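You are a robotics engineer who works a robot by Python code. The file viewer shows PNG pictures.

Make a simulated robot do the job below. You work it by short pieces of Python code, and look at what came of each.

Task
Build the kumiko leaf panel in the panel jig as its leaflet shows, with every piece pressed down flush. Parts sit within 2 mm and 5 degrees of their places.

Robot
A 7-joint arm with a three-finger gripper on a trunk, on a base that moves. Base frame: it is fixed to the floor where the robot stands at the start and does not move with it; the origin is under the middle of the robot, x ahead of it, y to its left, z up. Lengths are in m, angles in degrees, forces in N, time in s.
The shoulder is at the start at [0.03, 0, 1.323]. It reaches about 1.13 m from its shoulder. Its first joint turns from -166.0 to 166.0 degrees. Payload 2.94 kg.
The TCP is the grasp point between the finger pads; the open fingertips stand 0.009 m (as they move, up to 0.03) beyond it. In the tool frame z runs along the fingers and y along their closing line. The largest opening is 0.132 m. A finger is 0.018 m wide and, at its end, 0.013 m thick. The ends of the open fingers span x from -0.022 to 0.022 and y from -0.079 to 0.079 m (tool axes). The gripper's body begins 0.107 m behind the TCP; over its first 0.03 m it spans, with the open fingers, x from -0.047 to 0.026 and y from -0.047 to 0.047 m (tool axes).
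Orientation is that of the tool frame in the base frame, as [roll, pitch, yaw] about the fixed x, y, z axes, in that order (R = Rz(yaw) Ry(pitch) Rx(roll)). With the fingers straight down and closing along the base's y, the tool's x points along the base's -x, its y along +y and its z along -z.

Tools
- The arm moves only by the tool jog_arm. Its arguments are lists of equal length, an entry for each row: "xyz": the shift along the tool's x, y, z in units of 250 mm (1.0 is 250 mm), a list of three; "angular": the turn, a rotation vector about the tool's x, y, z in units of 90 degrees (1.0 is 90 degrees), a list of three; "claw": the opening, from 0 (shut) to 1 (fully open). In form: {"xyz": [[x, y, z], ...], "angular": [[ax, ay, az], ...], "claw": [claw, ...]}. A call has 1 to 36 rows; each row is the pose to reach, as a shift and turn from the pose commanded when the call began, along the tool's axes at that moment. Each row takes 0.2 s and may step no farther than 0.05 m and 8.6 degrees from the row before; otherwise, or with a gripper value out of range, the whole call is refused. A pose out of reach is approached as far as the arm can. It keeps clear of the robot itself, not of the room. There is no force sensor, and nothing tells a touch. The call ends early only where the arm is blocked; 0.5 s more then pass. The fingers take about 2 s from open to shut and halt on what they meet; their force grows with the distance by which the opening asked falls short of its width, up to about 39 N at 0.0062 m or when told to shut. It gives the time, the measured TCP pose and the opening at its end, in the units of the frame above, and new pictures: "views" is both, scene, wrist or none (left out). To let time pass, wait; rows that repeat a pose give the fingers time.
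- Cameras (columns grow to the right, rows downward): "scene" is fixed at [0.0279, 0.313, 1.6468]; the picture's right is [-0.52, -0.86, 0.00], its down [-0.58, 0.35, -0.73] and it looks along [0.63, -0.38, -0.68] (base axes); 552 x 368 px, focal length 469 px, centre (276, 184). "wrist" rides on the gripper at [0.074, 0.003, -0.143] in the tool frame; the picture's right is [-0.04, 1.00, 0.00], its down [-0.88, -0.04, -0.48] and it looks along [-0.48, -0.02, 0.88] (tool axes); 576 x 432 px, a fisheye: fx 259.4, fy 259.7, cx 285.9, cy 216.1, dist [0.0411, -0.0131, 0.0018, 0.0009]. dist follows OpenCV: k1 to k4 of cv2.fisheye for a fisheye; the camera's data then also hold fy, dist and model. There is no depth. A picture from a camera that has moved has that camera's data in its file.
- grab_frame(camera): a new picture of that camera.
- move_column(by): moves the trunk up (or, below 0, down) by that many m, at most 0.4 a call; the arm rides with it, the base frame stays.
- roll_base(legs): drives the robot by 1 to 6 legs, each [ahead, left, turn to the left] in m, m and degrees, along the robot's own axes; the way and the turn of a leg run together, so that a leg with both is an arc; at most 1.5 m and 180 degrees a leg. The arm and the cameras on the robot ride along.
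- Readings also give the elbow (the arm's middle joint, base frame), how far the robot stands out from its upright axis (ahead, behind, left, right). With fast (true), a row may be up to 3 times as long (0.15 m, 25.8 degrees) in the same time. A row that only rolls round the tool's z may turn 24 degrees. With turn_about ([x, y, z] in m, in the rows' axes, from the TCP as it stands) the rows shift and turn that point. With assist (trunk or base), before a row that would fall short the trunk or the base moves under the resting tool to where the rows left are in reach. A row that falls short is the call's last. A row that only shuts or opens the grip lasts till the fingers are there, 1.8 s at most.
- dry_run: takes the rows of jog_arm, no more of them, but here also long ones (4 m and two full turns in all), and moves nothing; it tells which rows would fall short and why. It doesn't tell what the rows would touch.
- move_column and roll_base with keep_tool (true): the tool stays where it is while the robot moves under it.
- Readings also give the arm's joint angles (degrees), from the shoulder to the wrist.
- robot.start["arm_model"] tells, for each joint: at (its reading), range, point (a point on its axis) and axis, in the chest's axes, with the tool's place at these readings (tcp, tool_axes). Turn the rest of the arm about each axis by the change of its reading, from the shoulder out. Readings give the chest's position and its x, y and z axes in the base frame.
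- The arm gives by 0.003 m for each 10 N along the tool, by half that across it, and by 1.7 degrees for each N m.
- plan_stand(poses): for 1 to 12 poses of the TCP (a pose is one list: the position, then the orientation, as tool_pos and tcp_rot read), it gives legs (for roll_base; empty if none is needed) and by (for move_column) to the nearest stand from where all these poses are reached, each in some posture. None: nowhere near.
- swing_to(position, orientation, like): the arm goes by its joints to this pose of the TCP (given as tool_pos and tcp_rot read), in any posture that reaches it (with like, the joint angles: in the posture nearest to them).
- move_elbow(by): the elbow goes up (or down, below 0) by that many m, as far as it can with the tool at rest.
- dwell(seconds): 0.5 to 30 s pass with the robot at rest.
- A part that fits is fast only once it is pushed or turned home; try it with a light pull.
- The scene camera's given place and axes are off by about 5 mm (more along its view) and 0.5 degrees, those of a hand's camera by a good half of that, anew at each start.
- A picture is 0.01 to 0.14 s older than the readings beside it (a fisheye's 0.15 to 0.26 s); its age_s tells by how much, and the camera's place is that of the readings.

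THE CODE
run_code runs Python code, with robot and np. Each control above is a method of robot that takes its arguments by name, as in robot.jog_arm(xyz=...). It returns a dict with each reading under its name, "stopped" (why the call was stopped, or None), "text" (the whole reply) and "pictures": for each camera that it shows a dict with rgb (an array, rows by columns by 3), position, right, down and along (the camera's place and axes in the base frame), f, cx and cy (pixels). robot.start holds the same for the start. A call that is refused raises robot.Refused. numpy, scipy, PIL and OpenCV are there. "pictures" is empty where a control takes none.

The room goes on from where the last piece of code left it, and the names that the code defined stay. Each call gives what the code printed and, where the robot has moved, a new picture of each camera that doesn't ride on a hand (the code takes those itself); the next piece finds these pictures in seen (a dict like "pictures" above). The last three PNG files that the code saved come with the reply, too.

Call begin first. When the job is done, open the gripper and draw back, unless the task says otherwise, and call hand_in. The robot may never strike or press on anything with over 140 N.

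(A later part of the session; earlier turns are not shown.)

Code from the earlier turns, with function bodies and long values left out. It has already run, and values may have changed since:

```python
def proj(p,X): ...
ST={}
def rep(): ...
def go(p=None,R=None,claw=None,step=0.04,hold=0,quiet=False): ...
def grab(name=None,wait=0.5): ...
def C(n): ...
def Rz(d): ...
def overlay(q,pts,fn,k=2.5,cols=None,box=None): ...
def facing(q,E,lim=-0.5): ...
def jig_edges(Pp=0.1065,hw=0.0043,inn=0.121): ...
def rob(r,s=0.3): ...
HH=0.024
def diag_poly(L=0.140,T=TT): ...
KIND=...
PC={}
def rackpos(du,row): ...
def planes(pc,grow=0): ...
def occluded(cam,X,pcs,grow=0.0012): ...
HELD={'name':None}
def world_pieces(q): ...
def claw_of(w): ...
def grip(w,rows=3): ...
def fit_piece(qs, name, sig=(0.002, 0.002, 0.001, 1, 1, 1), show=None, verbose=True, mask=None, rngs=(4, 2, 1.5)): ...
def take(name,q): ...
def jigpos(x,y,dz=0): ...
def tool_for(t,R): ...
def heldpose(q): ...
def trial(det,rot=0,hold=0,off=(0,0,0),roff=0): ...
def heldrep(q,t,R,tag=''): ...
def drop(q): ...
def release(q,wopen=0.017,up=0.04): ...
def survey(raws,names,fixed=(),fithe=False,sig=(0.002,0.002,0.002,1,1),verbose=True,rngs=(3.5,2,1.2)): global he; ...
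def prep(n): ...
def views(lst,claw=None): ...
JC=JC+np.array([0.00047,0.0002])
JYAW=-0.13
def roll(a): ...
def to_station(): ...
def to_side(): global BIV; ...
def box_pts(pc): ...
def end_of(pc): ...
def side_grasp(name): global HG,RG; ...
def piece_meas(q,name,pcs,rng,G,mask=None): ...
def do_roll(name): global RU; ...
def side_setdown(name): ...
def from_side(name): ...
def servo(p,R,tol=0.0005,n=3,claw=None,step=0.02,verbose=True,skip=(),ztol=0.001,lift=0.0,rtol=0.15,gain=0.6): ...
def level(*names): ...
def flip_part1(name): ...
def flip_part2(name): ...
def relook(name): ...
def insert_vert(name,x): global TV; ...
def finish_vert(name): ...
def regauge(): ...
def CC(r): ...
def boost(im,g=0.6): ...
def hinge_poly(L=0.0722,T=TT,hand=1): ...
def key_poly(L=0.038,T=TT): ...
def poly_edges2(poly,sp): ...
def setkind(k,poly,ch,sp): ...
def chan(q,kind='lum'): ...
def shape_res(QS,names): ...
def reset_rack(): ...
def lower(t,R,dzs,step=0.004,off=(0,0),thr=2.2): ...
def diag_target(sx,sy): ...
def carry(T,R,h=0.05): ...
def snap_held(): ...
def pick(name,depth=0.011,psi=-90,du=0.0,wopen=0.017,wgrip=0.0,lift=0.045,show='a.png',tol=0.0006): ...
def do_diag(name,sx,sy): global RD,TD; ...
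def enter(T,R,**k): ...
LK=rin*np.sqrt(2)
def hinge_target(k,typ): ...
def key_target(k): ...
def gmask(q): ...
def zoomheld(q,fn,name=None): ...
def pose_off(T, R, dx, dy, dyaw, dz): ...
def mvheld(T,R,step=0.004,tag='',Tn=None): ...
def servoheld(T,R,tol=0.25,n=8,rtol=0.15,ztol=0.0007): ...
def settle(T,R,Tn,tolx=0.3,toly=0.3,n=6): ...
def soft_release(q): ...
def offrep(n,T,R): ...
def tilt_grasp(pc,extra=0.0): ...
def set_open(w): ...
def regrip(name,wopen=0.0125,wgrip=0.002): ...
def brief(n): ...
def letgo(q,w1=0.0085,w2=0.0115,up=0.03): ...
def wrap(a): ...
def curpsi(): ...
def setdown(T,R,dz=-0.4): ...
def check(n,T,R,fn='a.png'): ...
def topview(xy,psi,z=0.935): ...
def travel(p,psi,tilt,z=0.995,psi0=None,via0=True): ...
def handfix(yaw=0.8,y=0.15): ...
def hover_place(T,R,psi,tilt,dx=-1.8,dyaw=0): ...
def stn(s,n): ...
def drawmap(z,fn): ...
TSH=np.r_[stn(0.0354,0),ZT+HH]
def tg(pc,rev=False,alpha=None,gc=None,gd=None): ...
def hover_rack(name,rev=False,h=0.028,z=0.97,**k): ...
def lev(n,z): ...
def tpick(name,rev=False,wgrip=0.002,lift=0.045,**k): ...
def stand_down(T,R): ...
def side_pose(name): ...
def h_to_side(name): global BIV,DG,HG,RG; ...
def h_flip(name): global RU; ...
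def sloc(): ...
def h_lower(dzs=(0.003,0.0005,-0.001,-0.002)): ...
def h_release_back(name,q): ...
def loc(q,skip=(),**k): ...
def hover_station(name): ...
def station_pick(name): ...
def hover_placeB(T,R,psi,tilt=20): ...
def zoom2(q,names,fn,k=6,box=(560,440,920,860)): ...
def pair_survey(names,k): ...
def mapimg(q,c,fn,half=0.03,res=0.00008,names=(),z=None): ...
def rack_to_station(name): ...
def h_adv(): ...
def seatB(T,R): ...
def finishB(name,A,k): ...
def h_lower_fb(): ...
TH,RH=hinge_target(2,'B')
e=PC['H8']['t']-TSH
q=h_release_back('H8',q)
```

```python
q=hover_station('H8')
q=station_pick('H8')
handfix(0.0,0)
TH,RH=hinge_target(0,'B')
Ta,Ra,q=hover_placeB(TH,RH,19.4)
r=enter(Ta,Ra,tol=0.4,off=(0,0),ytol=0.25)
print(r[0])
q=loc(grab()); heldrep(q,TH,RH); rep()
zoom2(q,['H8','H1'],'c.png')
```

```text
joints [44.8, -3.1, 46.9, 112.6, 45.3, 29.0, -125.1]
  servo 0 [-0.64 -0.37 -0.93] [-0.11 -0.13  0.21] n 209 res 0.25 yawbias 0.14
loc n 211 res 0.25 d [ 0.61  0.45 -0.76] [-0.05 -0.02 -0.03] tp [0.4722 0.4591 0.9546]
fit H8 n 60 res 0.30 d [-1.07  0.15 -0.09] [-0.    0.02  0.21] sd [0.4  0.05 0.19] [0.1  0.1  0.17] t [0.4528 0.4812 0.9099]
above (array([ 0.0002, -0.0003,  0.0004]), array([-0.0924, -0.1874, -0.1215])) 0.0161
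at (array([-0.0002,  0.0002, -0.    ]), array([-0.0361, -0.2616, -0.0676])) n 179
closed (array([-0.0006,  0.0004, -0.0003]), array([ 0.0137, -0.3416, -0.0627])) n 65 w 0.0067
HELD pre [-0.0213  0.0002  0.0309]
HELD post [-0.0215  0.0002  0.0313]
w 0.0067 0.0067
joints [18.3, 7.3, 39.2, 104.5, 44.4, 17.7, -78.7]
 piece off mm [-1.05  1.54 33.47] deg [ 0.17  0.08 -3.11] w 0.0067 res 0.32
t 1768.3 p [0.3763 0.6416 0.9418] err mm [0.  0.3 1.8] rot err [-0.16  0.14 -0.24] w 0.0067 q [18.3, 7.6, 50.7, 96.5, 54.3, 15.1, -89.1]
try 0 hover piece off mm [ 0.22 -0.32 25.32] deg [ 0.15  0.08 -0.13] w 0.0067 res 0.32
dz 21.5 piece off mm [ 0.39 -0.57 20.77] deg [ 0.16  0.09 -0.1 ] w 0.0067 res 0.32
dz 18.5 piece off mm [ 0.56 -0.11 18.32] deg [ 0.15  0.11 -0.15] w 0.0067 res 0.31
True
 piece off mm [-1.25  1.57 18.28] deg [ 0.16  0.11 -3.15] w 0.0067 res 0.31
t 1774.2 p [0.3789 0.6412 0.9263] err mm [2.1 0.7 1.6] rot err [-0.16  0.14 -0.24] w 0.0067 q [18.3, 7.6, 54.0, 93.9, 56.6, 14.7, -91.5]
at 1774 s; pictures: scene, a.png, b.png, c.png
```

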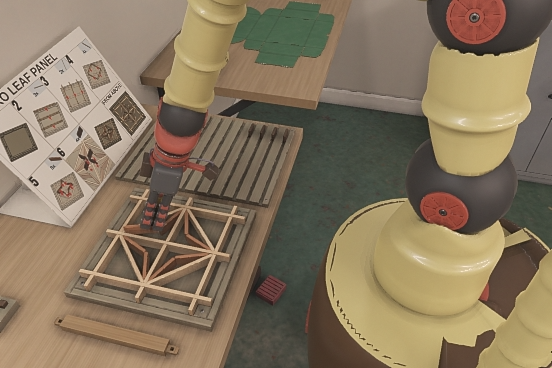

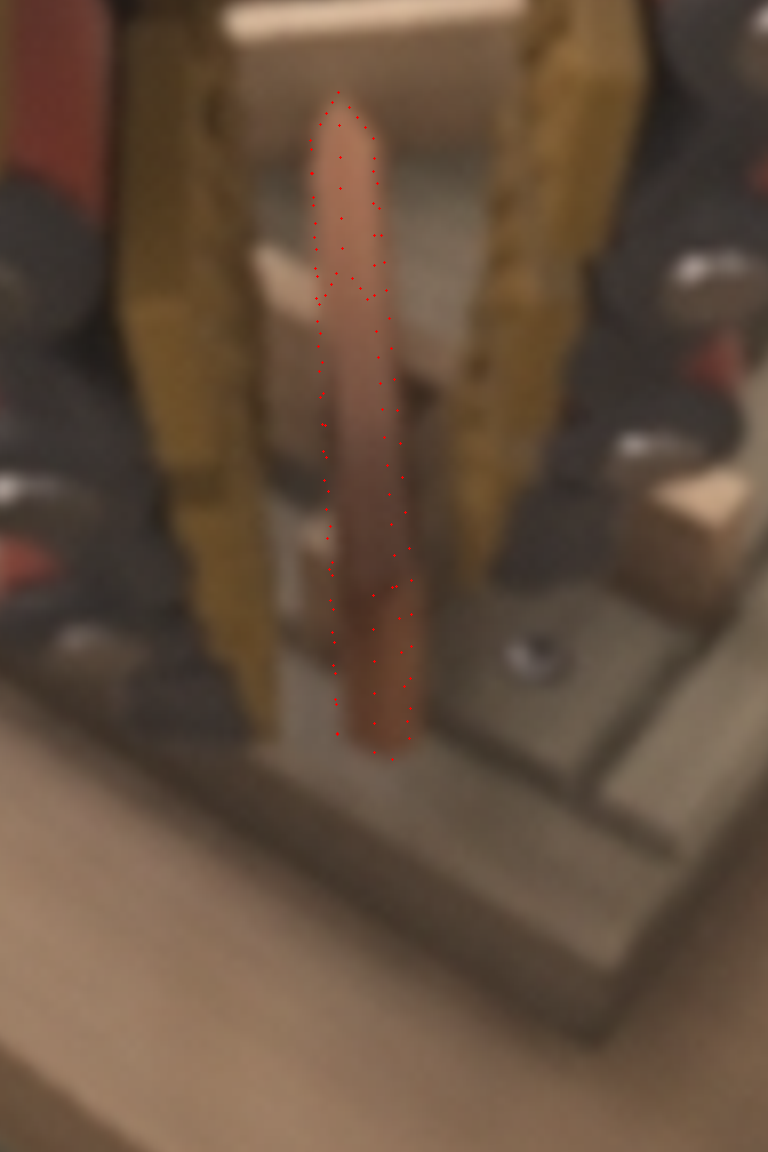

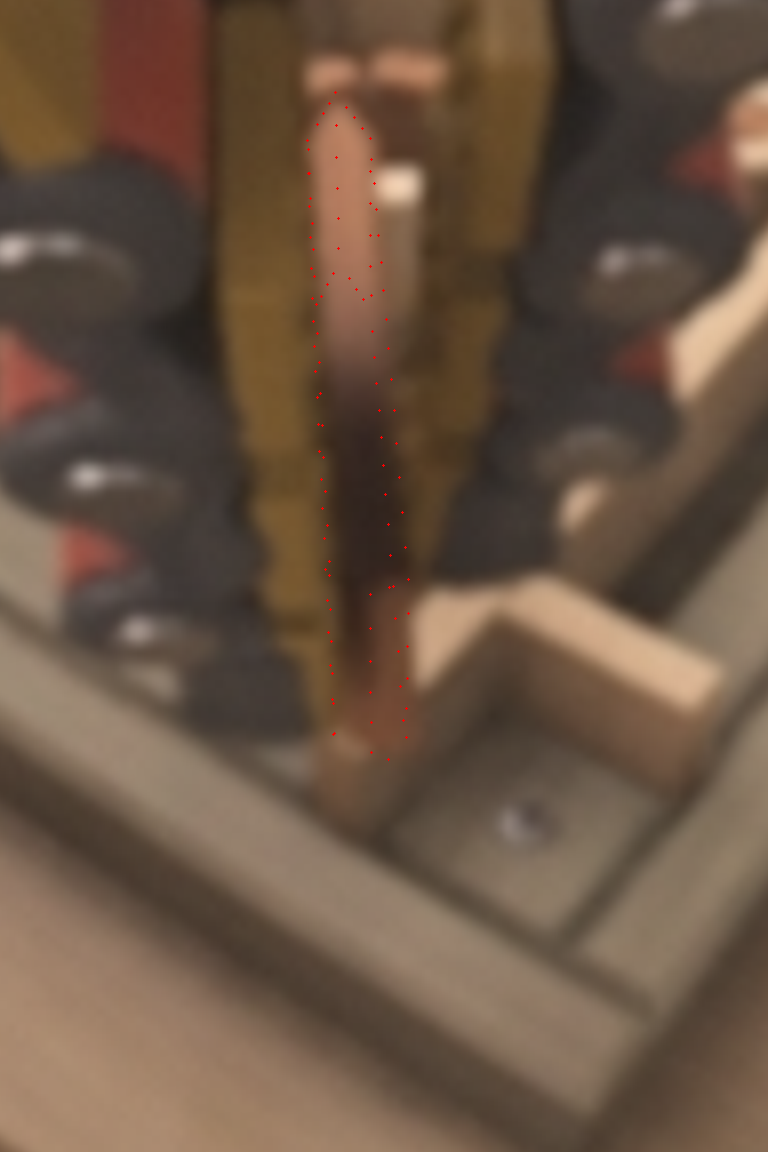

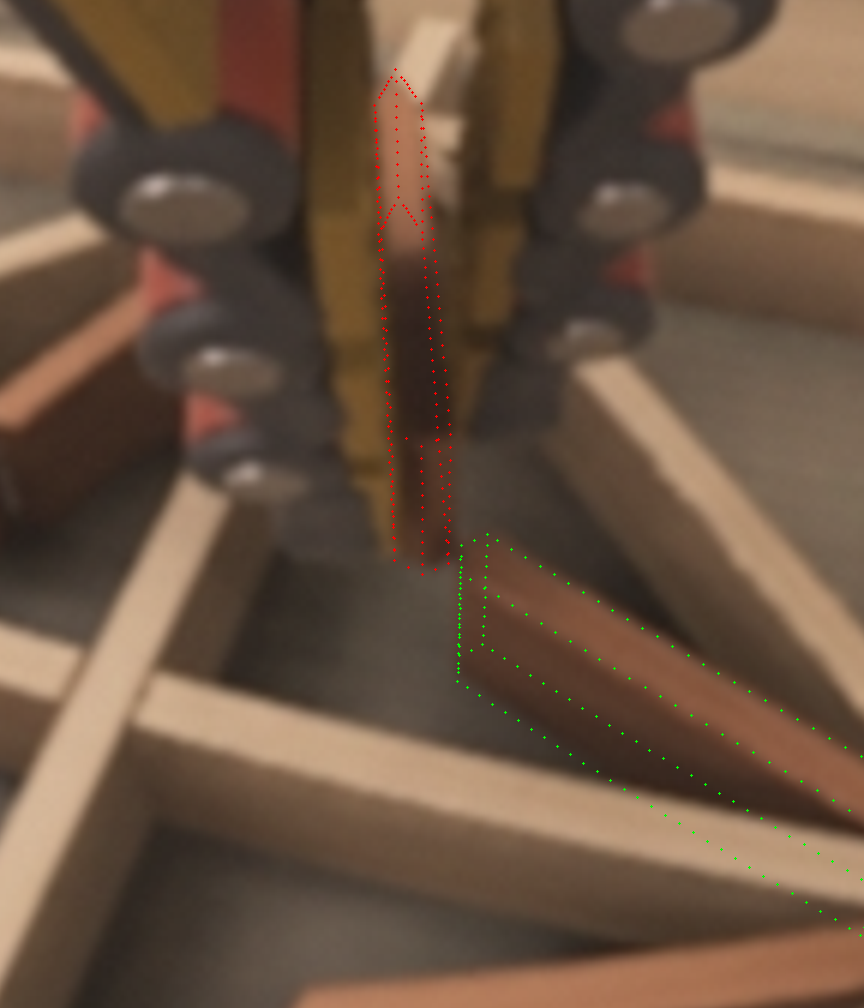

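```python
def seatB(T,R):
    for dx,dyaw,dz in ((-0.5,-1.6,14),(-0.1,-1.2,8),(0.0,-0.8,3)):
        q,e,er=mvheld(*pose_off(T,R,dx,0,dyaw,dz),Tn=(T,R))
        if e[2]>dz+2: raise RuntimeError('blocked?')
    q=settle(*pose_off(T,R,0.55,0,0.2,1.3),(T,R),tolx=0.45,toly=0.35,n=4)
    q=loc(grab()); e,er=heldrep(q,T,R)
    return q,e
q,e=seatB(TH,RH)
zoom2(q,['H8','H1'],'b.png')
if abs(e[0]-0.4)<0.9 and abs(e[1])<0.7: Q=finishB('H8','H1',0)
```

```text
piece off mm [ 0.04  0.28 13.78] deg [ 0.2  -0.33 -1.75] w 0.0067 res 0.32
 piece off mm [0.43 0.54 7.41] deg [ 0.24 -0.21 -1.23] w 0.0067 res 0.32
 piece off mm [-0.07  0.21  2.36] deg [ 0.26 -0.11 -0.73] w 0.0067 res 0.33
settle piece off mm [ 0.48 -0.6   0.81] deg [ 0.26 -0.01  0.04] w 0.0067 res 0.35
settle piece off mm [ 0.46 -0.31  1.38] deg [ 0.26 -0.05  0.01] w 0.0067 res 0.25
 piece off mm [ 0.45 -0.32  1.41] deg [ 0.26 -0.05  0.01] w 0.0067 res 0.25
down piece off mm [ 0.44 -0.34 -0.08] deg [ 0.2  -0.04  0.01] w 0.0067 res 0.33
w 0.0078 tool [0.3789 0.6444 0.9072]
w 0.0111 tool [0.3794 0.6447 0.9077]
   H1 off mm [ 0.34  0.12 -0.24] deg [ 0.   -0.01 -0.23]
   H8 off mm [ 0.61 -0.22 -0.03] deg [ 0.   -0.   -0.42]
at 1795 s; pictures: scene, b.png, a.png
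```

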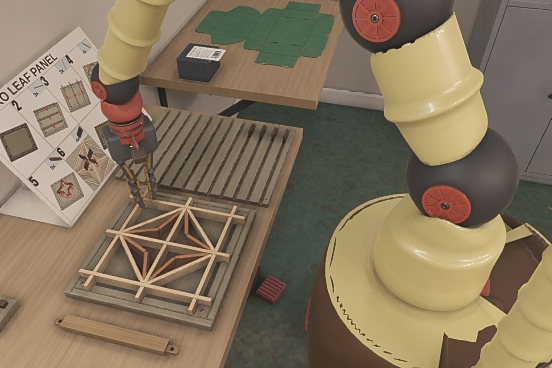

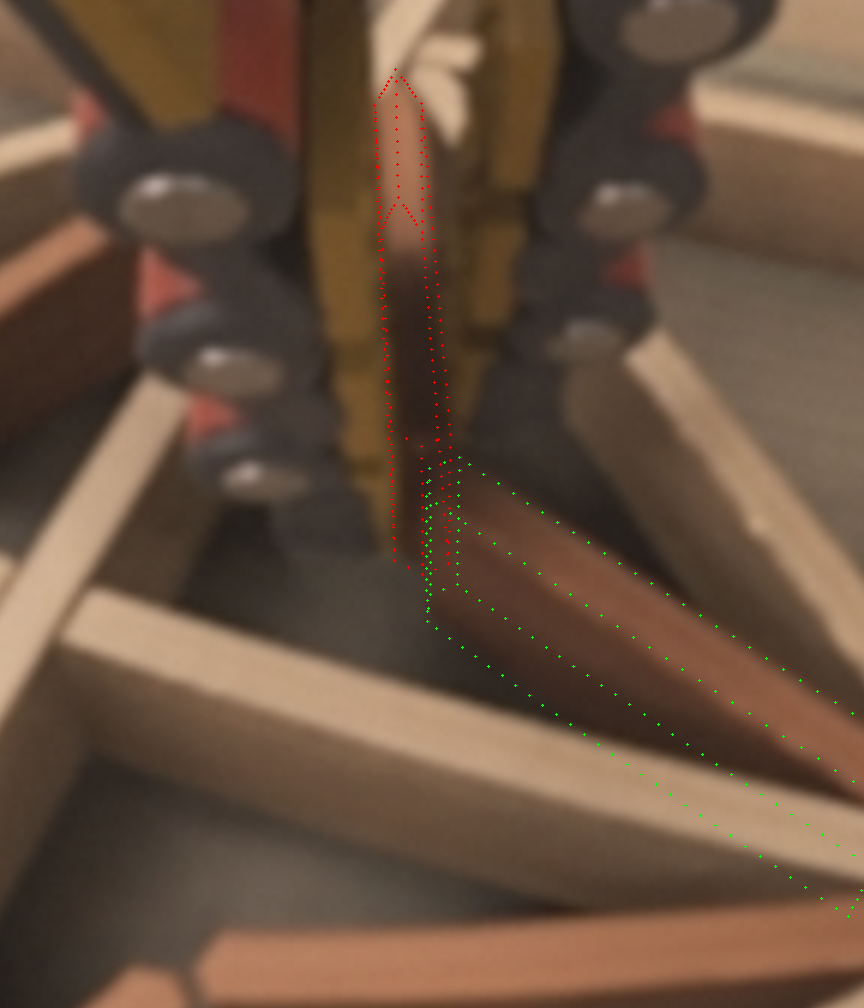

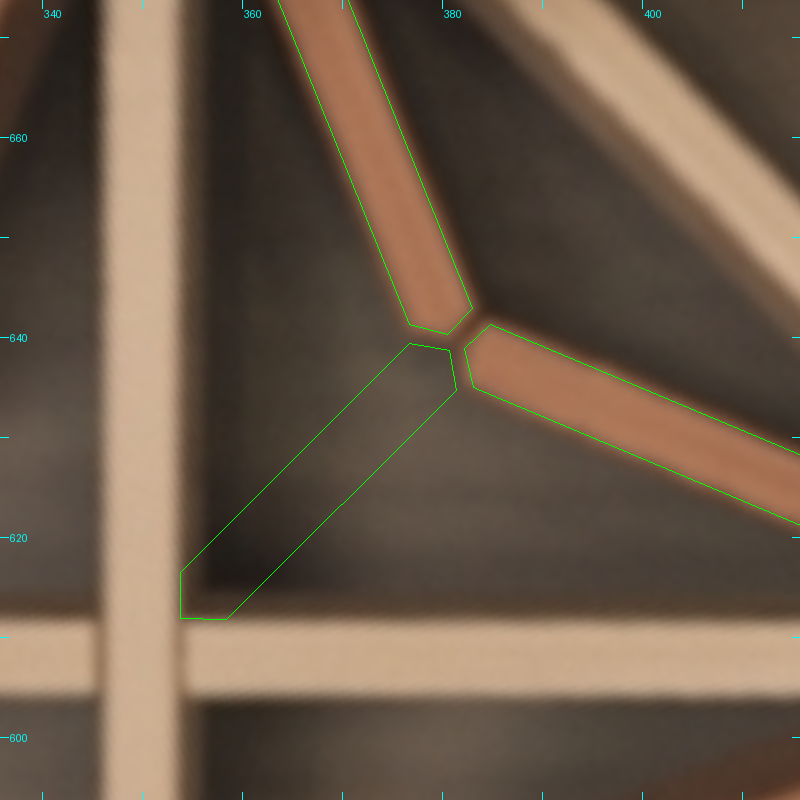

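```python
KG=dict(alpha=0,gc=0.007,gd=0.0055)
q=hover_rack('K1',rev=False,h=0.022,z=0.97,**KG)
q=loc(grab(),verbose=True,show='a.png')
def zoomk(q,names,fn,k=10,box=(640,480,840,760),gain=1.8):
    W=world_pieces(q)
    q2=dict(q); q2['rgb']=np.clip(255*(q['rgb']/255.*gain)**0.85,0,255).astype(np.uint8)
    overlay(q2,[proj(q,box_pts(W[n])) for n in names],fn,k=k,box=box)
zoomk(q,['K1'],'b.png'); zoomk(q,[],'c.png'); rep()
print(LK, KIND['key'].get('ch'))
```

```text
joints [50.7, 38.9, 21.7, 74.7, 0.0, 44.4, 39.4]
  servo 0 [-0.66  2.61  0.31] [ 0.07  0.1  -0.06] n 154 res 0.38 yawbias 0.14
  servo 1 [-0.85  0.89  0.19] [0.12 0.11 0.11] n 163 res 0.36 yawbias 0.14
loc n 165 res 0.34 d [ 0.57  1.55 -0.65] [ 0.03 -0.    0.01] tp [0.7929 0.5514 0.9235]
t 1800.7 p [0.7927 0.5519 0.9232] err mm [ 1.6 -1.1  0.6] rot err [-0.1  -0.2  -0.12] w 0.0158 q [50.6, 42.6, 22.9, 73.1, -0.1, 41.1, 39.6]
0.03910186489007282 key
at 1801 s; pictures: scene, a.png, b.png, c.png
```

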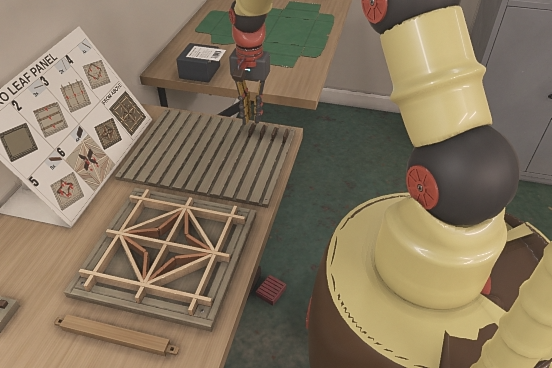

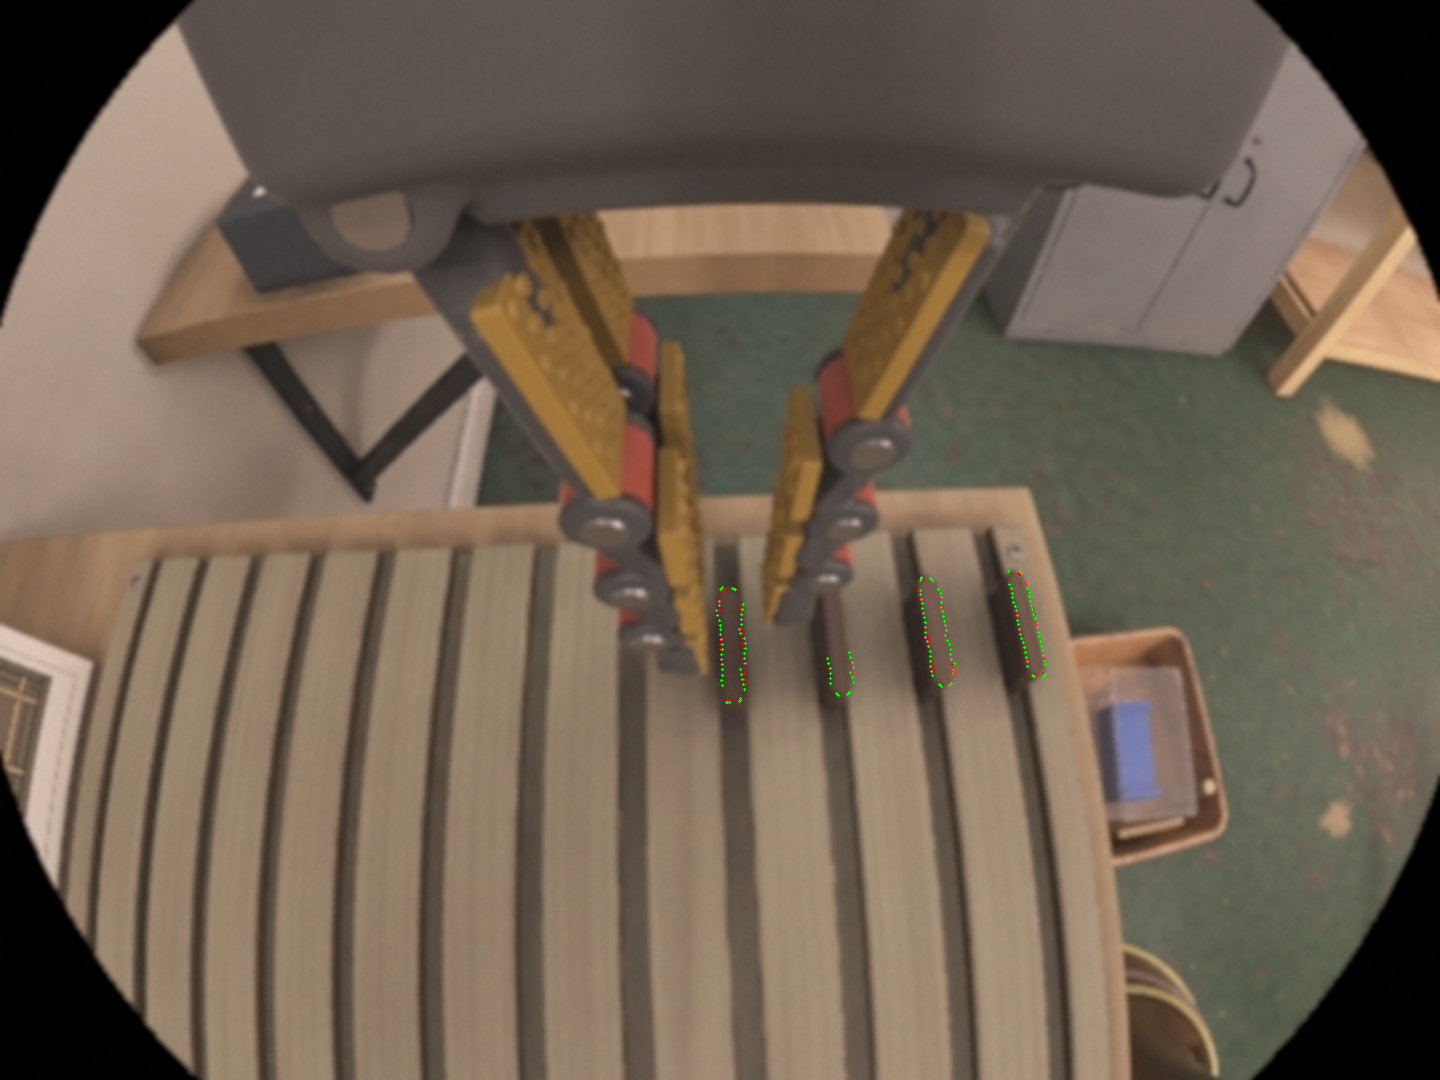

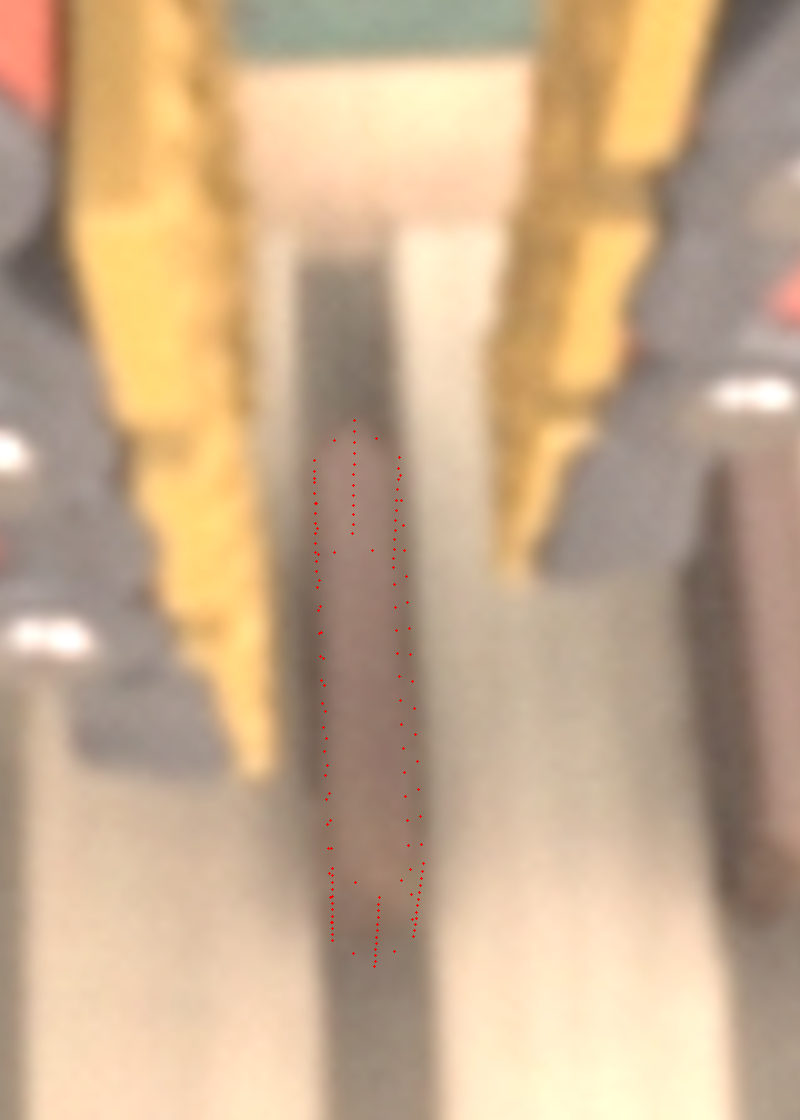

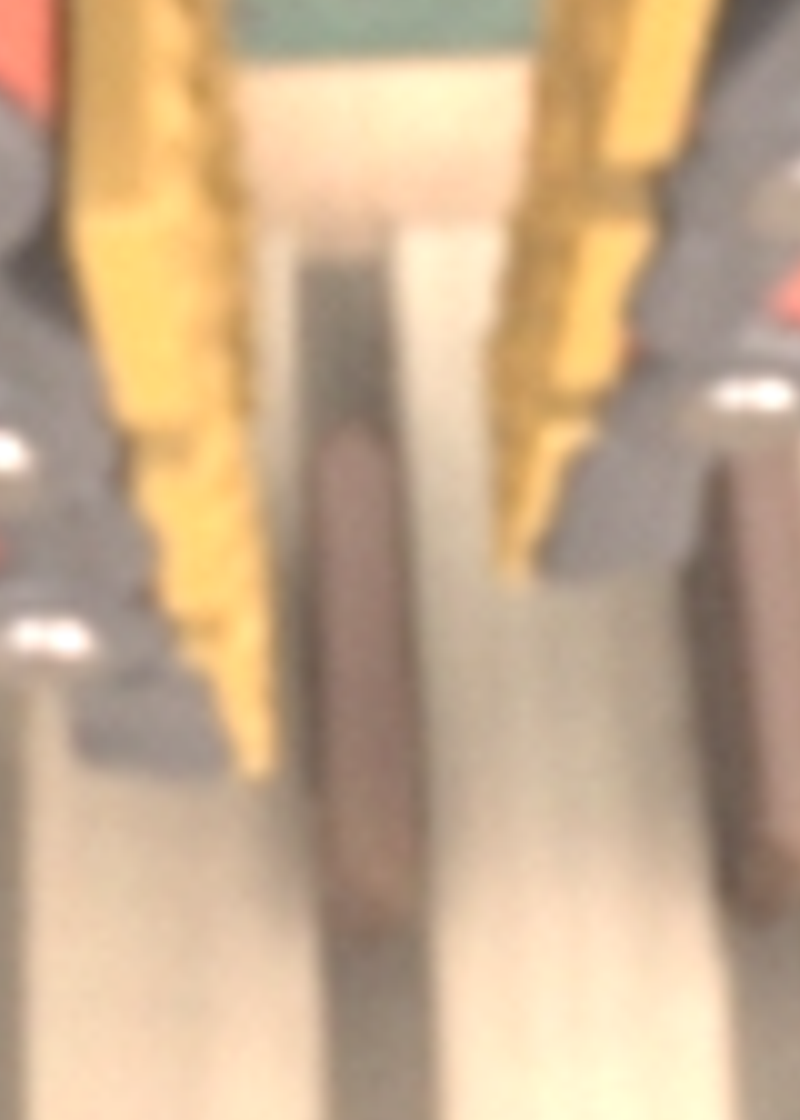

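```python
q=tpick('K1',rev=False,wgrip=0.0,lift=0.04,**KG)
go(ST['p']+[0,0.016,0],ST['R'],quiet=True)
q=loc(grab())
zoomk(q,['K1'],'b.png',gain=1.5,box=(660,500,820,760),k=12); zoomk(q,[],'c.png',gain=1.5,box=(660,500,820,760),k=12)
print(HELD)
```

```text
above (array([-0.0003,  0.0002, -0.    ]), array([ 0.1224, -0.0719,  0.1093])) 0.0158
at (array([0.0001, 0.0005, 0.0002]), array([0.1563, 0.0666, 0.0224])) n 154
closed (array([-0.0002, -0.0003, -0.0006]), array([ 0.1375,  0.0598, -0.0432])) n 103 w 0.0069
HELD pre [0.0069 0.0002 0.0215]
HELD post [0.0072 0.0002 0.0224]
w 0.0069 0.0069
{'name': 'K1', 'R': array([[-1.   ,  0.   , -0.001],
       [ 0.   ,  1.   ,  0.   ],
       [ 0.001,  0.   , -1.   ]]), 't': array([0.007 , 0.0002, 0.022 ])}
at 1813 s; pictures: scene, a.png, b.png, c.png
```

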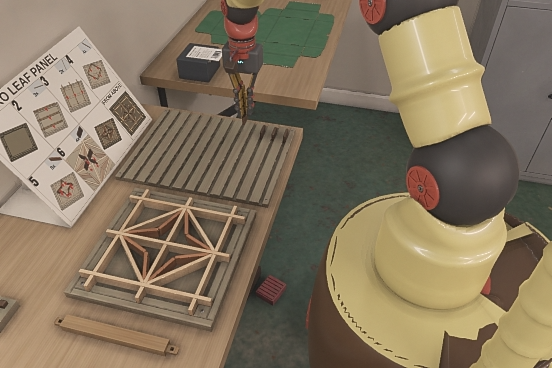

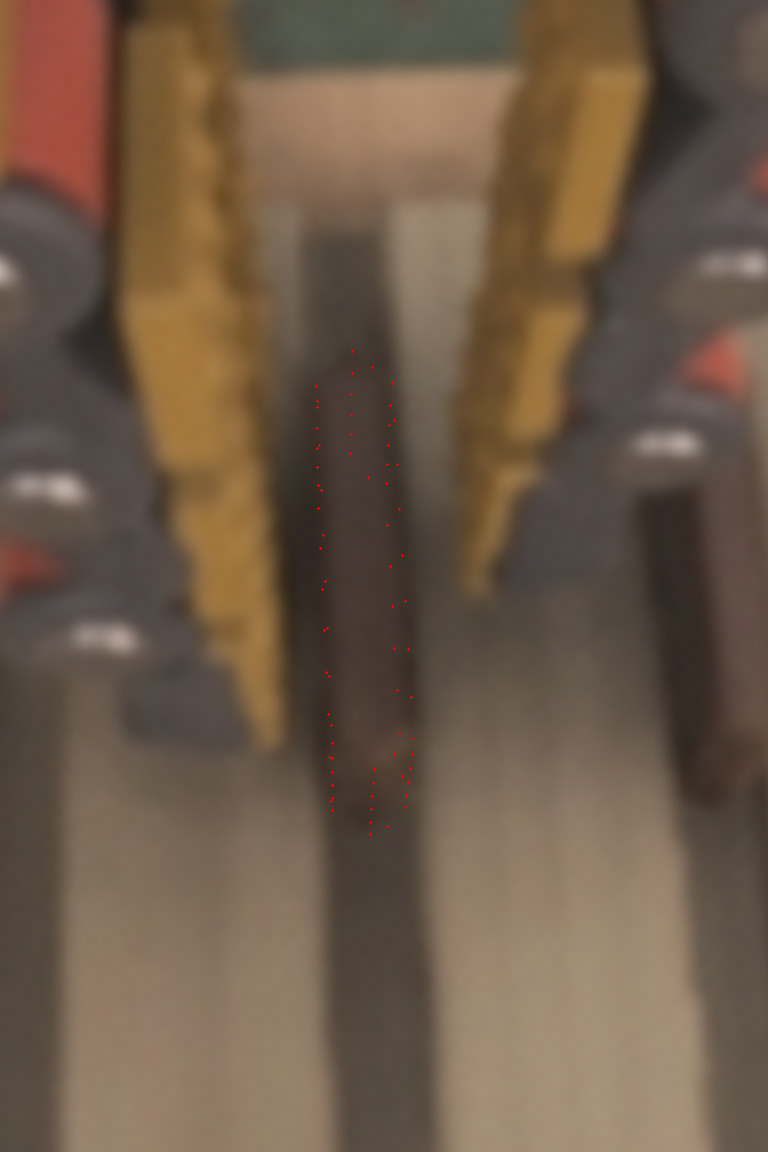

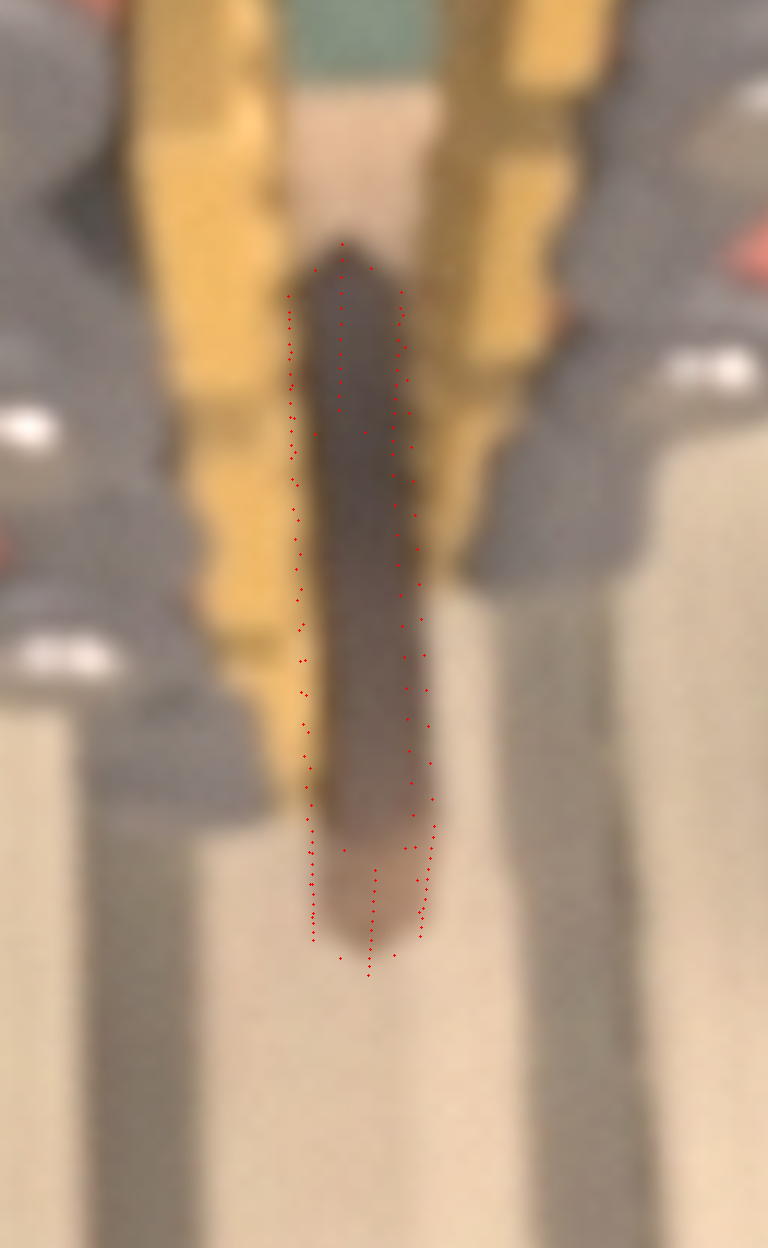

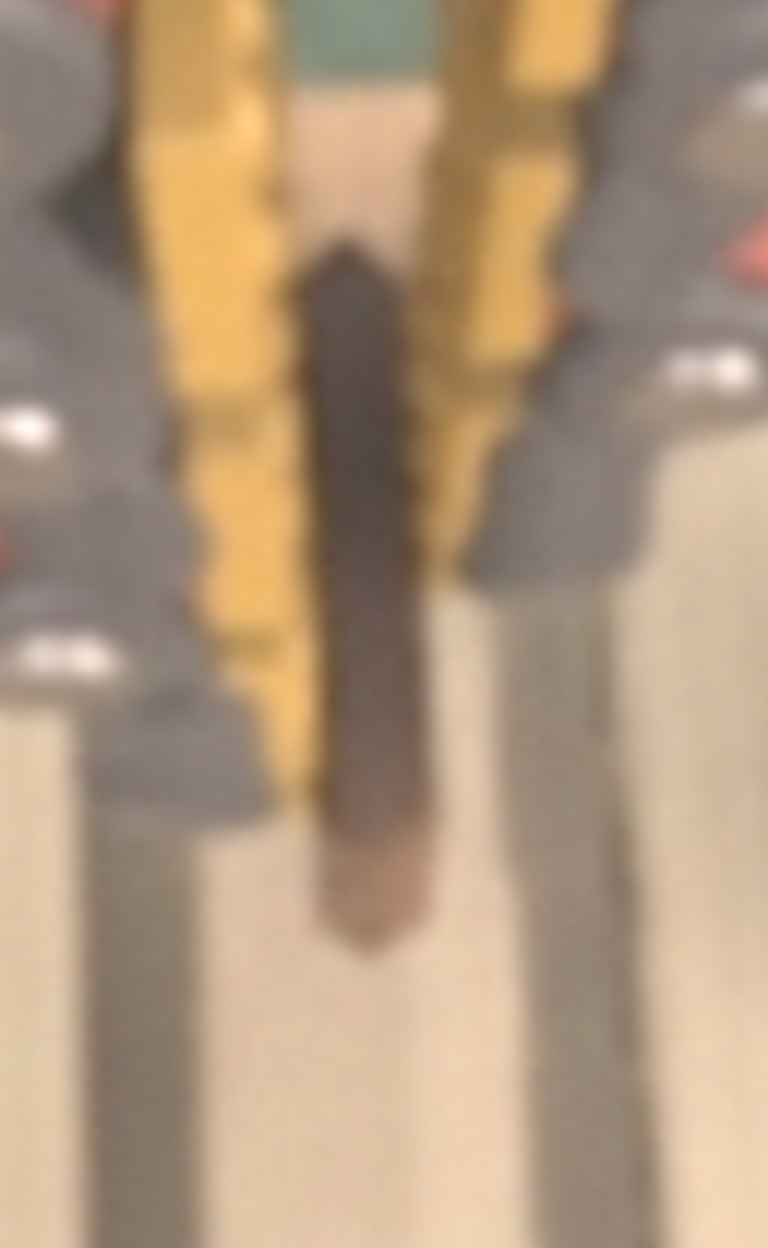

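```python
from scipy.ndimage import map_coordinates
from scipy.optimize import least_squares
def key_inhand(qs,apply=True):
    poly=np.array(KIND['key']['poly'],float)
    # 0 blunt apex,1 blunt -y,2 tip -y,3 tip apex,4 tip +y,5 blunt +y
    segs=[(2,3,0,0.25,0.75),(3,4,0,0.25,0.75),(5,0,-HH,0.25,0.75),(0,1,-HH,0.25,0.75),(1,2,0,0.02,0.25)]
    P0=[];P1=[];sid=[]
    for j,(a,b,z,f0,f1) in enumerate(segs):
        for f in np.linspace(f0,f1,4):
            p=poly[a]+(poly[b]-poly[a])*f; d=(poly[b]-poly[a])/np.linalg.norm(poly[b]-poly[a])
            P0.append([p[0],p[1],z]);P1.append([p[0]+d[0]*5e-4,p[1]+d[1]*5e-4,z]); sid.append(j)
    # +y vertical silhouette edge at the blunt corner
    for z in (-0.008,-0.012,-0.016,-0.02):
        P0.append([poly[5][0],poly[5][1],z]);P1.append([poly[5][0],poly[5][1],z-5e-4]); sid.append(5)
        P0.append([poly[1][0],poly[1][1],z]);P1.append([poly[1][0],poly[1][1],z+5e-4]); sid.append(6)
    P0=np.array(P0);P1=np.array(P1);sid=np.array(sid)
    q=qs[0]
    L=np.mean([x['rgb'].astype(float).mean(2) for x in qs],0)
    def world(P,x):
        R=HELD['R']@Rz(x[2]); t=HELD['t']+HELD['R']@np.array([x[0],x[1],x[4]])/1000
        return (P@R.T+t)@q['tR'].T+q['tp']
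    x=np.zeros(5)
    for it in range(3):
        a=proj(q,world(P0,x)); b=proj(q,world(P1,x)); d=b-a; d/=np.linalg.norm(d,axis=1)[:,None]
        n=np.c_[d[:,1],-d[:,0]]
        c=proj(q,world(np.array([[0,0,-0.005]]),x))[0]
        cc=np.where((sid<2)[:,None],proj(q,world(np.array([[0.012,0,0]]),x)),proj(q,world(np.array([[-0.014,0,-0.012]]),x)))
        n*=np.sign(((a-cc)*n).sum(1))[:,None]
        s=np.linspace(-2.5,2.5,41); M=[]
        for i in range(len(a)):
            pr=map_coordinates(L,[a[i,1]+s*n[i,1],a[i,0]+s*n[i,0]],order=3)
            g=np.gradient(pr); g=np.clip(g-0.4*g.max(),0,None)
            M.append(a[i]+n[i]*(s*g).sum()/g.sum())
        M=np.array(M)
        def f(x):
            r=((proj(q,world(P0,x))-M)*n).sum(1)+x[3]
            return np.r_[r/0.25,x[2]/0.3,x[4]/0.4,x[3]/0.6]
        s_=least_squares(f,x); x=s_.x
    r=s_.fun[:len(a)]*0.25
    print('key in hand dx %.2f dy %.2f yaw %.2f grow %.2f dz %.2f'%tuple(x),'res by edge',[round(r[sid==j].mean(),2) for j in range(7)])
    if apply:
        HELD['t']=HELD['t']+HELD['R']@np.array([x[0],x[1],x[4]])/1000; HELD['R']=HELD['R']@Rz(x[2])
    return x
qs=[q]+[grab() for i in range(2)]
x=key_inhand(qs)
zoomk(q,['K1'],'b.png',gain=1.5,box=(660,500,820,760),k=12); print(HELD)
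```

```text
key in hand dx 0.99 dy -0.18 yaw 0.29 grow 0.07 dz -0.22 res by edge [np.float64(0.11), np.float64(-0.0), np.float64(0.09), np.float64(0.04), np.float64(0.06), np.float64(-0.09), np.float64(-0.2)]
{'name': 'K1', 'R': array([[-1.   ,  0.005, -0.001],
       [ 0.005,  1.   ,  0.   ],
       [ 0.001, -0.   , -1.   ]]), 't': array([0.006 , 0.    , 0.0222])}
at 1814 s; pictures: scene, b.png
```

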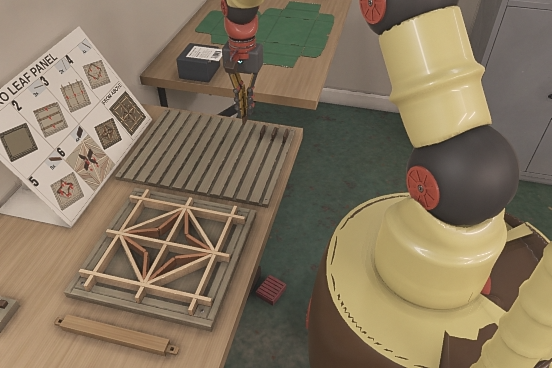

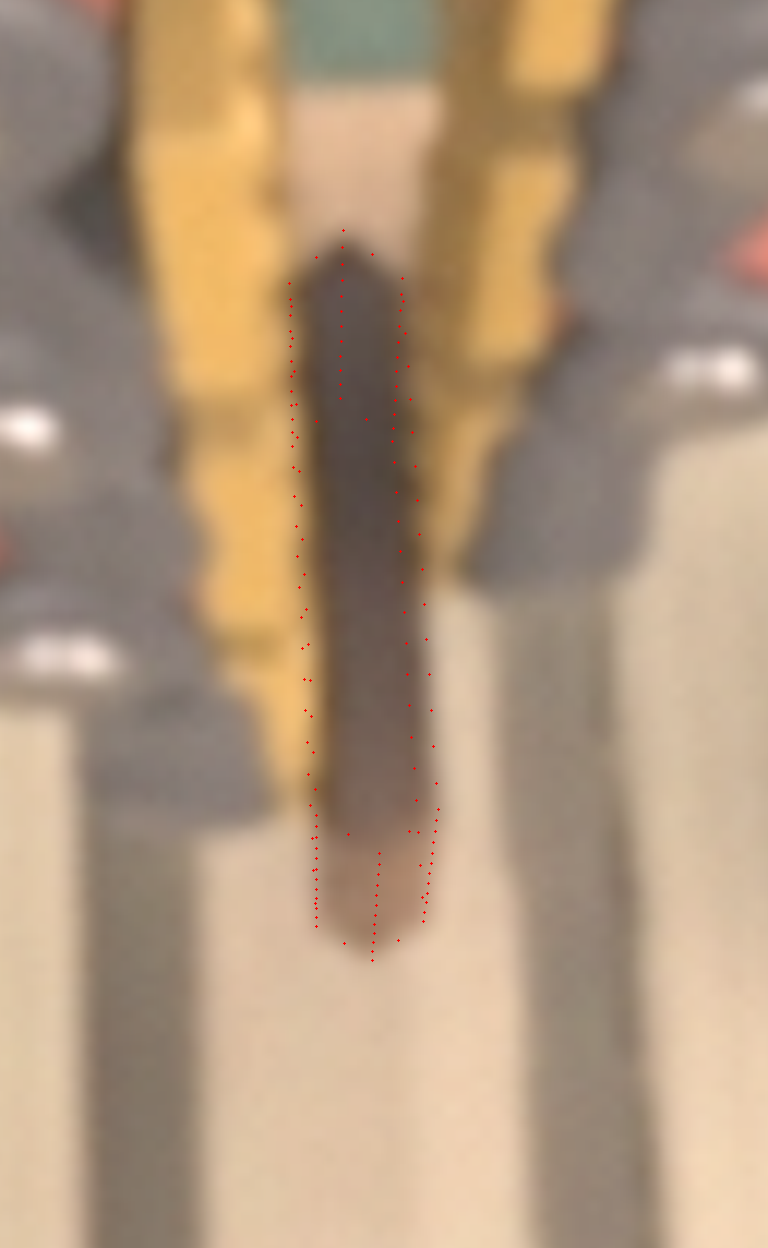

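```python
PAIRS={0:('H1','H8'),1:('H3','H4'),2:('H5','H6'),3:('H7','H2')}
def wpoly(kind,t,R,hw=0.0035):
    P=np.array(KIND[kind]['poly'],float).copy()
    # widen to the true half width along the facets
    out=[]
    for i,(x,y) in enumerate(P):
        if y!=0:
            ap=P[0] if x<0 else P[3]
            x,y=ap+(np.array([x,y])-ap)*hw/abs(y)
        out.append(t[:2]+R[:2,:2]@np.array([x,y]))
    return np.array(out)
def sepdist(A,B):
    best=-1
    for P,Q_ in ((A,B),(B,A)):
        c=P.mean(0)
        for i in range(len(P)):
            d=P[(i+1)%len(P)]-P[i]; n=np.array([d[1],-d[0]]); n/=np.linalg.norm(n)
            if n@(P[i]-c)<0:n=-n
            best=max(best,((Q_-P[i])@n).min())
    return best
def key_clear(k,T,R):
    K=wpoly('key',T,R)
    c=[sepdist(K,wpoly(PC[n]['kind'],PC[n]['t'],PC[n]['R'])) for n in PAIRS[k]]
    J=(K-np.array(JC[:2]))@Rz(JYAW+90*k)[:2,:2]
    return np.r_[c,J.min(0)-0.0035]*1000
def kpose(k,x):
    T,R=key_target(k)
    return T+R@np.array([x[0],x[1],0])/1000, R@Rz(x[2])
from scipy.optimize import minimize
KOPT={}
for k in range(4):
    f=lambda x: np.log(np.exp(-8*key_clear(k,*kpose(k,x))).sum())/8+0.02*x[2]**2
    s=minimize(f,[-0.3,0,0],method='Nelder-Mead')
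    KOPT[k]=s.x
    print(k,'nominal',key_clear(k,*key_target(k)).round(2),'best',s.x.round(2),key_clear(k,*kpose(k,s.x)).round(2))
```

```text
0 nominal [1.48 1.55 0.36 0.36] best [-0.74 -0.02  0.02] [0.89 0.93 0.88 0.9 ]
1 nominal [2.   1.19 0.36 0.36] best [-0.81  0.31 -0.95] [0.98 0.87 0.94 0.87]
2 nominal [1.31 0.6  0.36 0.36] best [-0.39  0.27 -0.83] [0.68 0.58 0.64 0.58]
3 nominal [1.49 1.64 0.36 0.36] best [-0.78 -0.05  0.12] [0.9  0.95 0.89 0.92]
at 1814 s; pictures: none, as the robot has not moved
```

```python
KPSI={0:135,1:-135,2:-45,3:45}
def hover_key(k):
    T,R=kpose(k,KOPT[k])
    p,Rg=tool_for(T,R)
    travel(p,KPSI[k],0,z=0.975)
    q=servoheld(T+[0,0,0.032],R,tol=0.7,n=3,rtol=0.3,ztol=0.001)
    q=loc(grab()); heldrep(q,T,R); rep()
    return T,R,q
TK,RK,q=hover_key(3)
r=enter(TK,RK,tol=0.3,off=(0,0),ytol=0.3)
print(r[0])
q=loc(grab()); heldrep(q,TK,RK)
zoomk(q,['K1','H7','H2'],'b.png',gain=1.3,box=(600,480,880,800),k=8); zoomk(q,[],'c.png',gain=1.3,box=(600,480,880,800),k=8)
```

```text
joints [12.0, 15.3, 33.9, 103.3, 0.8, 27.5, -57.6]
 piece off mm [ 0.42  0.61 31.77] deg [0.36 0.08 0.02] w 0.0069 res 0.30
t 1825.4 p [0.3638 0.5935 0.9398] err mm [ 1.5 -0.2  0.5] rot err [-0.18  0.24 -0.04] w 0.0069 q [12.0, 18.5, 35.7, 101.8, 0.9, 23.9, -57.6]
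try 0 hover piece off mm [ 0.28  0.26 25.7 ] deg [ 0.32 -0.06 -0.01] w 0.0069 res 0.30
dz 21.5 piece off mm [-0.19  1.28 21.83] deg [ 0.34 -0.06  0.03] w 0.0069 res 0.32
dz 18.5 piece off mm [-0.95  1.03 18.89] deg [ 0.34 -0.1   0.04] w 0.0069 res 0.30
True
 piece off mm [-0.89  1.04 18.86] deg [ 0.35 -0.1   0.04] w 0.0069 res 0.30
at 1830 s; pictures: scene, b.png, c.png
```

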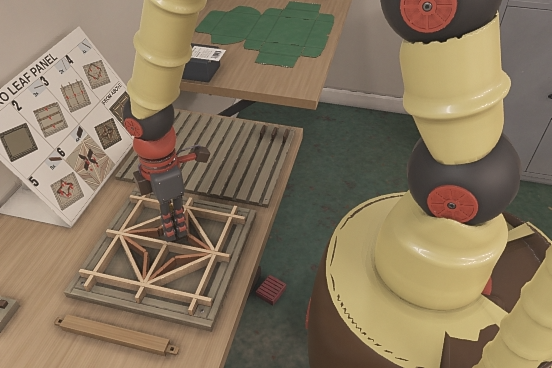

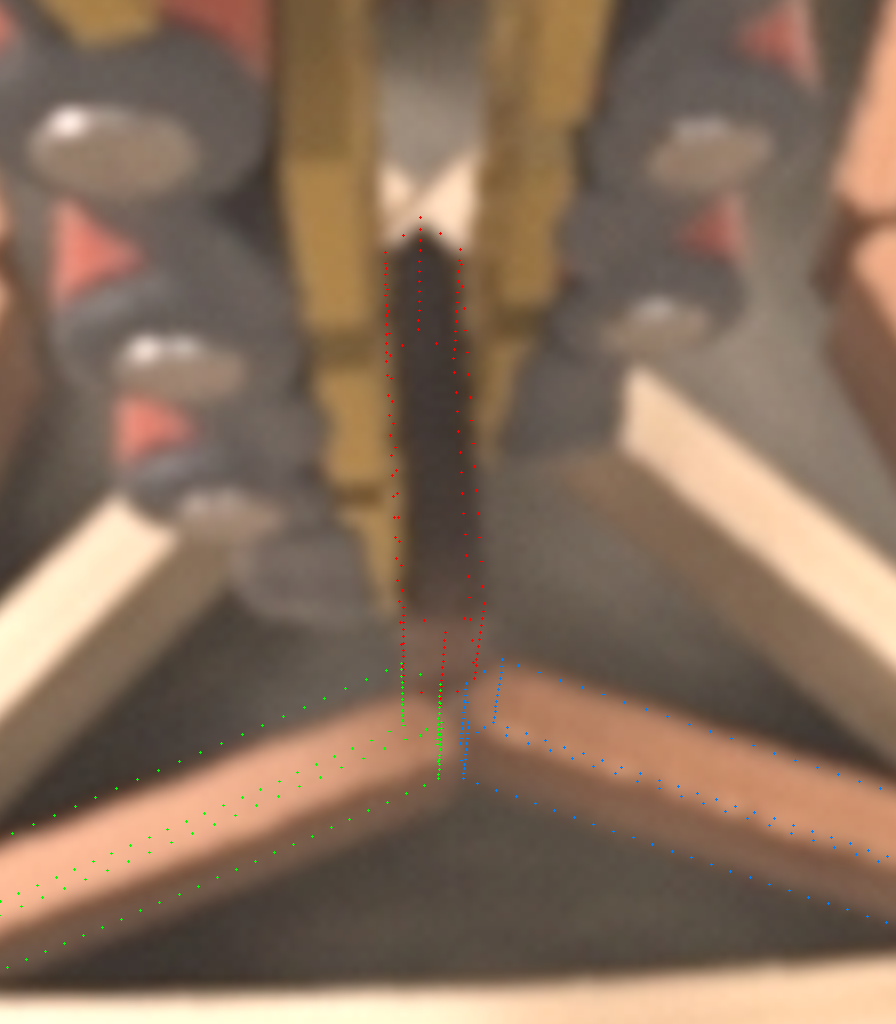

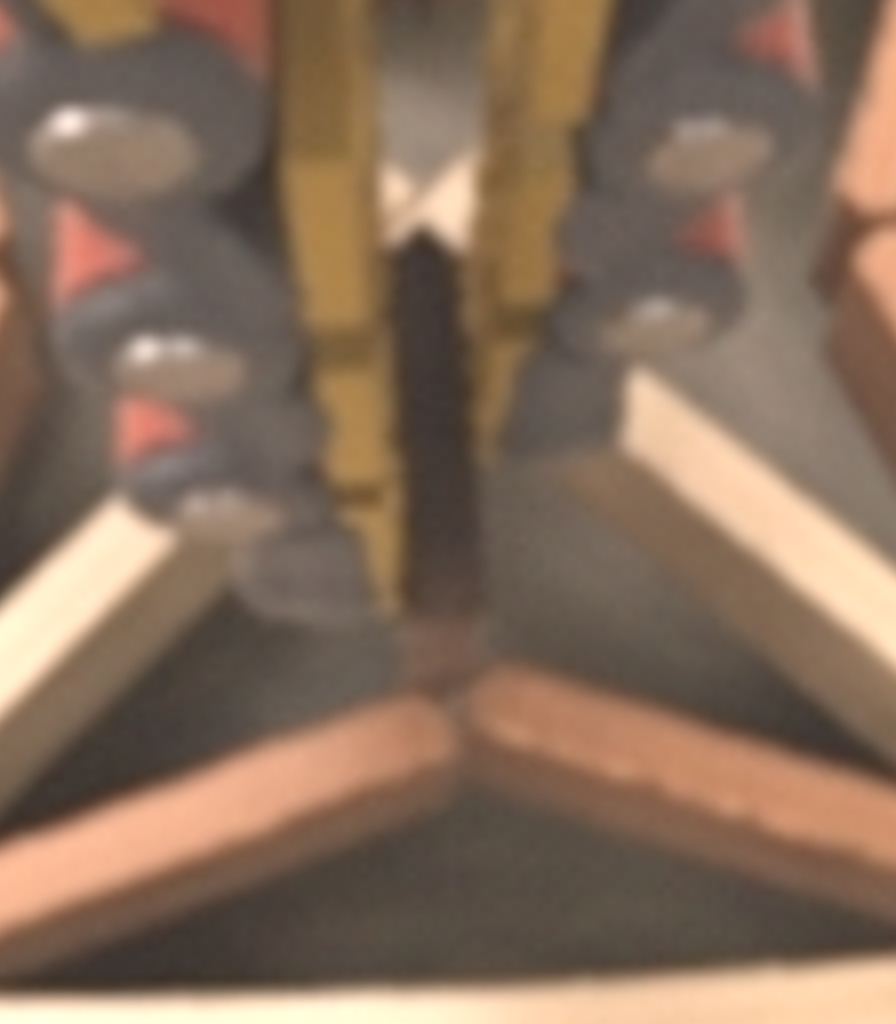

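```python
zoomk(q,['K1','H7','H2'],'b.png',gain=1.2,box=(440,560,1040,900),k=6)
import copy
PCs=copy.deepcopy({n:PC[n] for n in ('H7','H2')})
for n in ('H7','H2'):
    fit_piece(q,n,sig=(0.001,0.002,0.0002,0.1,0.1,3),rngs=(6,3,1.5))
offrep('H7',*hinge_target(3,'A')); offrep('H2',*hinge_target(3,'B'))
zoomk(q,['K1','H7','H2'],'c.png',gain=1.2,box=(440,560,1040,900),k=6)
```

```text
fit H7 n 53 res 0.14 d [ 0.03  1.43 -0.05] [ 0.01 -0.   -2.32] sd [1.   0.08 0.2 ] [0.1  0.1  0.18] t [0.3683 0.5424 0.8858]
fit H2 n 53 res 0.17 d [-0.01  0.04 -0.03] [-0.01  0.    0.83] sd [1.   0.07 0.2 ] [0.1  0.1  0.17] t [0.4152 0.5903 0.8859]
   H7 off mm [ 0.49  1.44 -0.19] deg [ 0.01  0.   -2.45]
   H2 off mm [ 0.62 -0.54 -0.06] deg [-0.01 -0.    0.04]
at 1830 s; pictures: b.png, c.png
```

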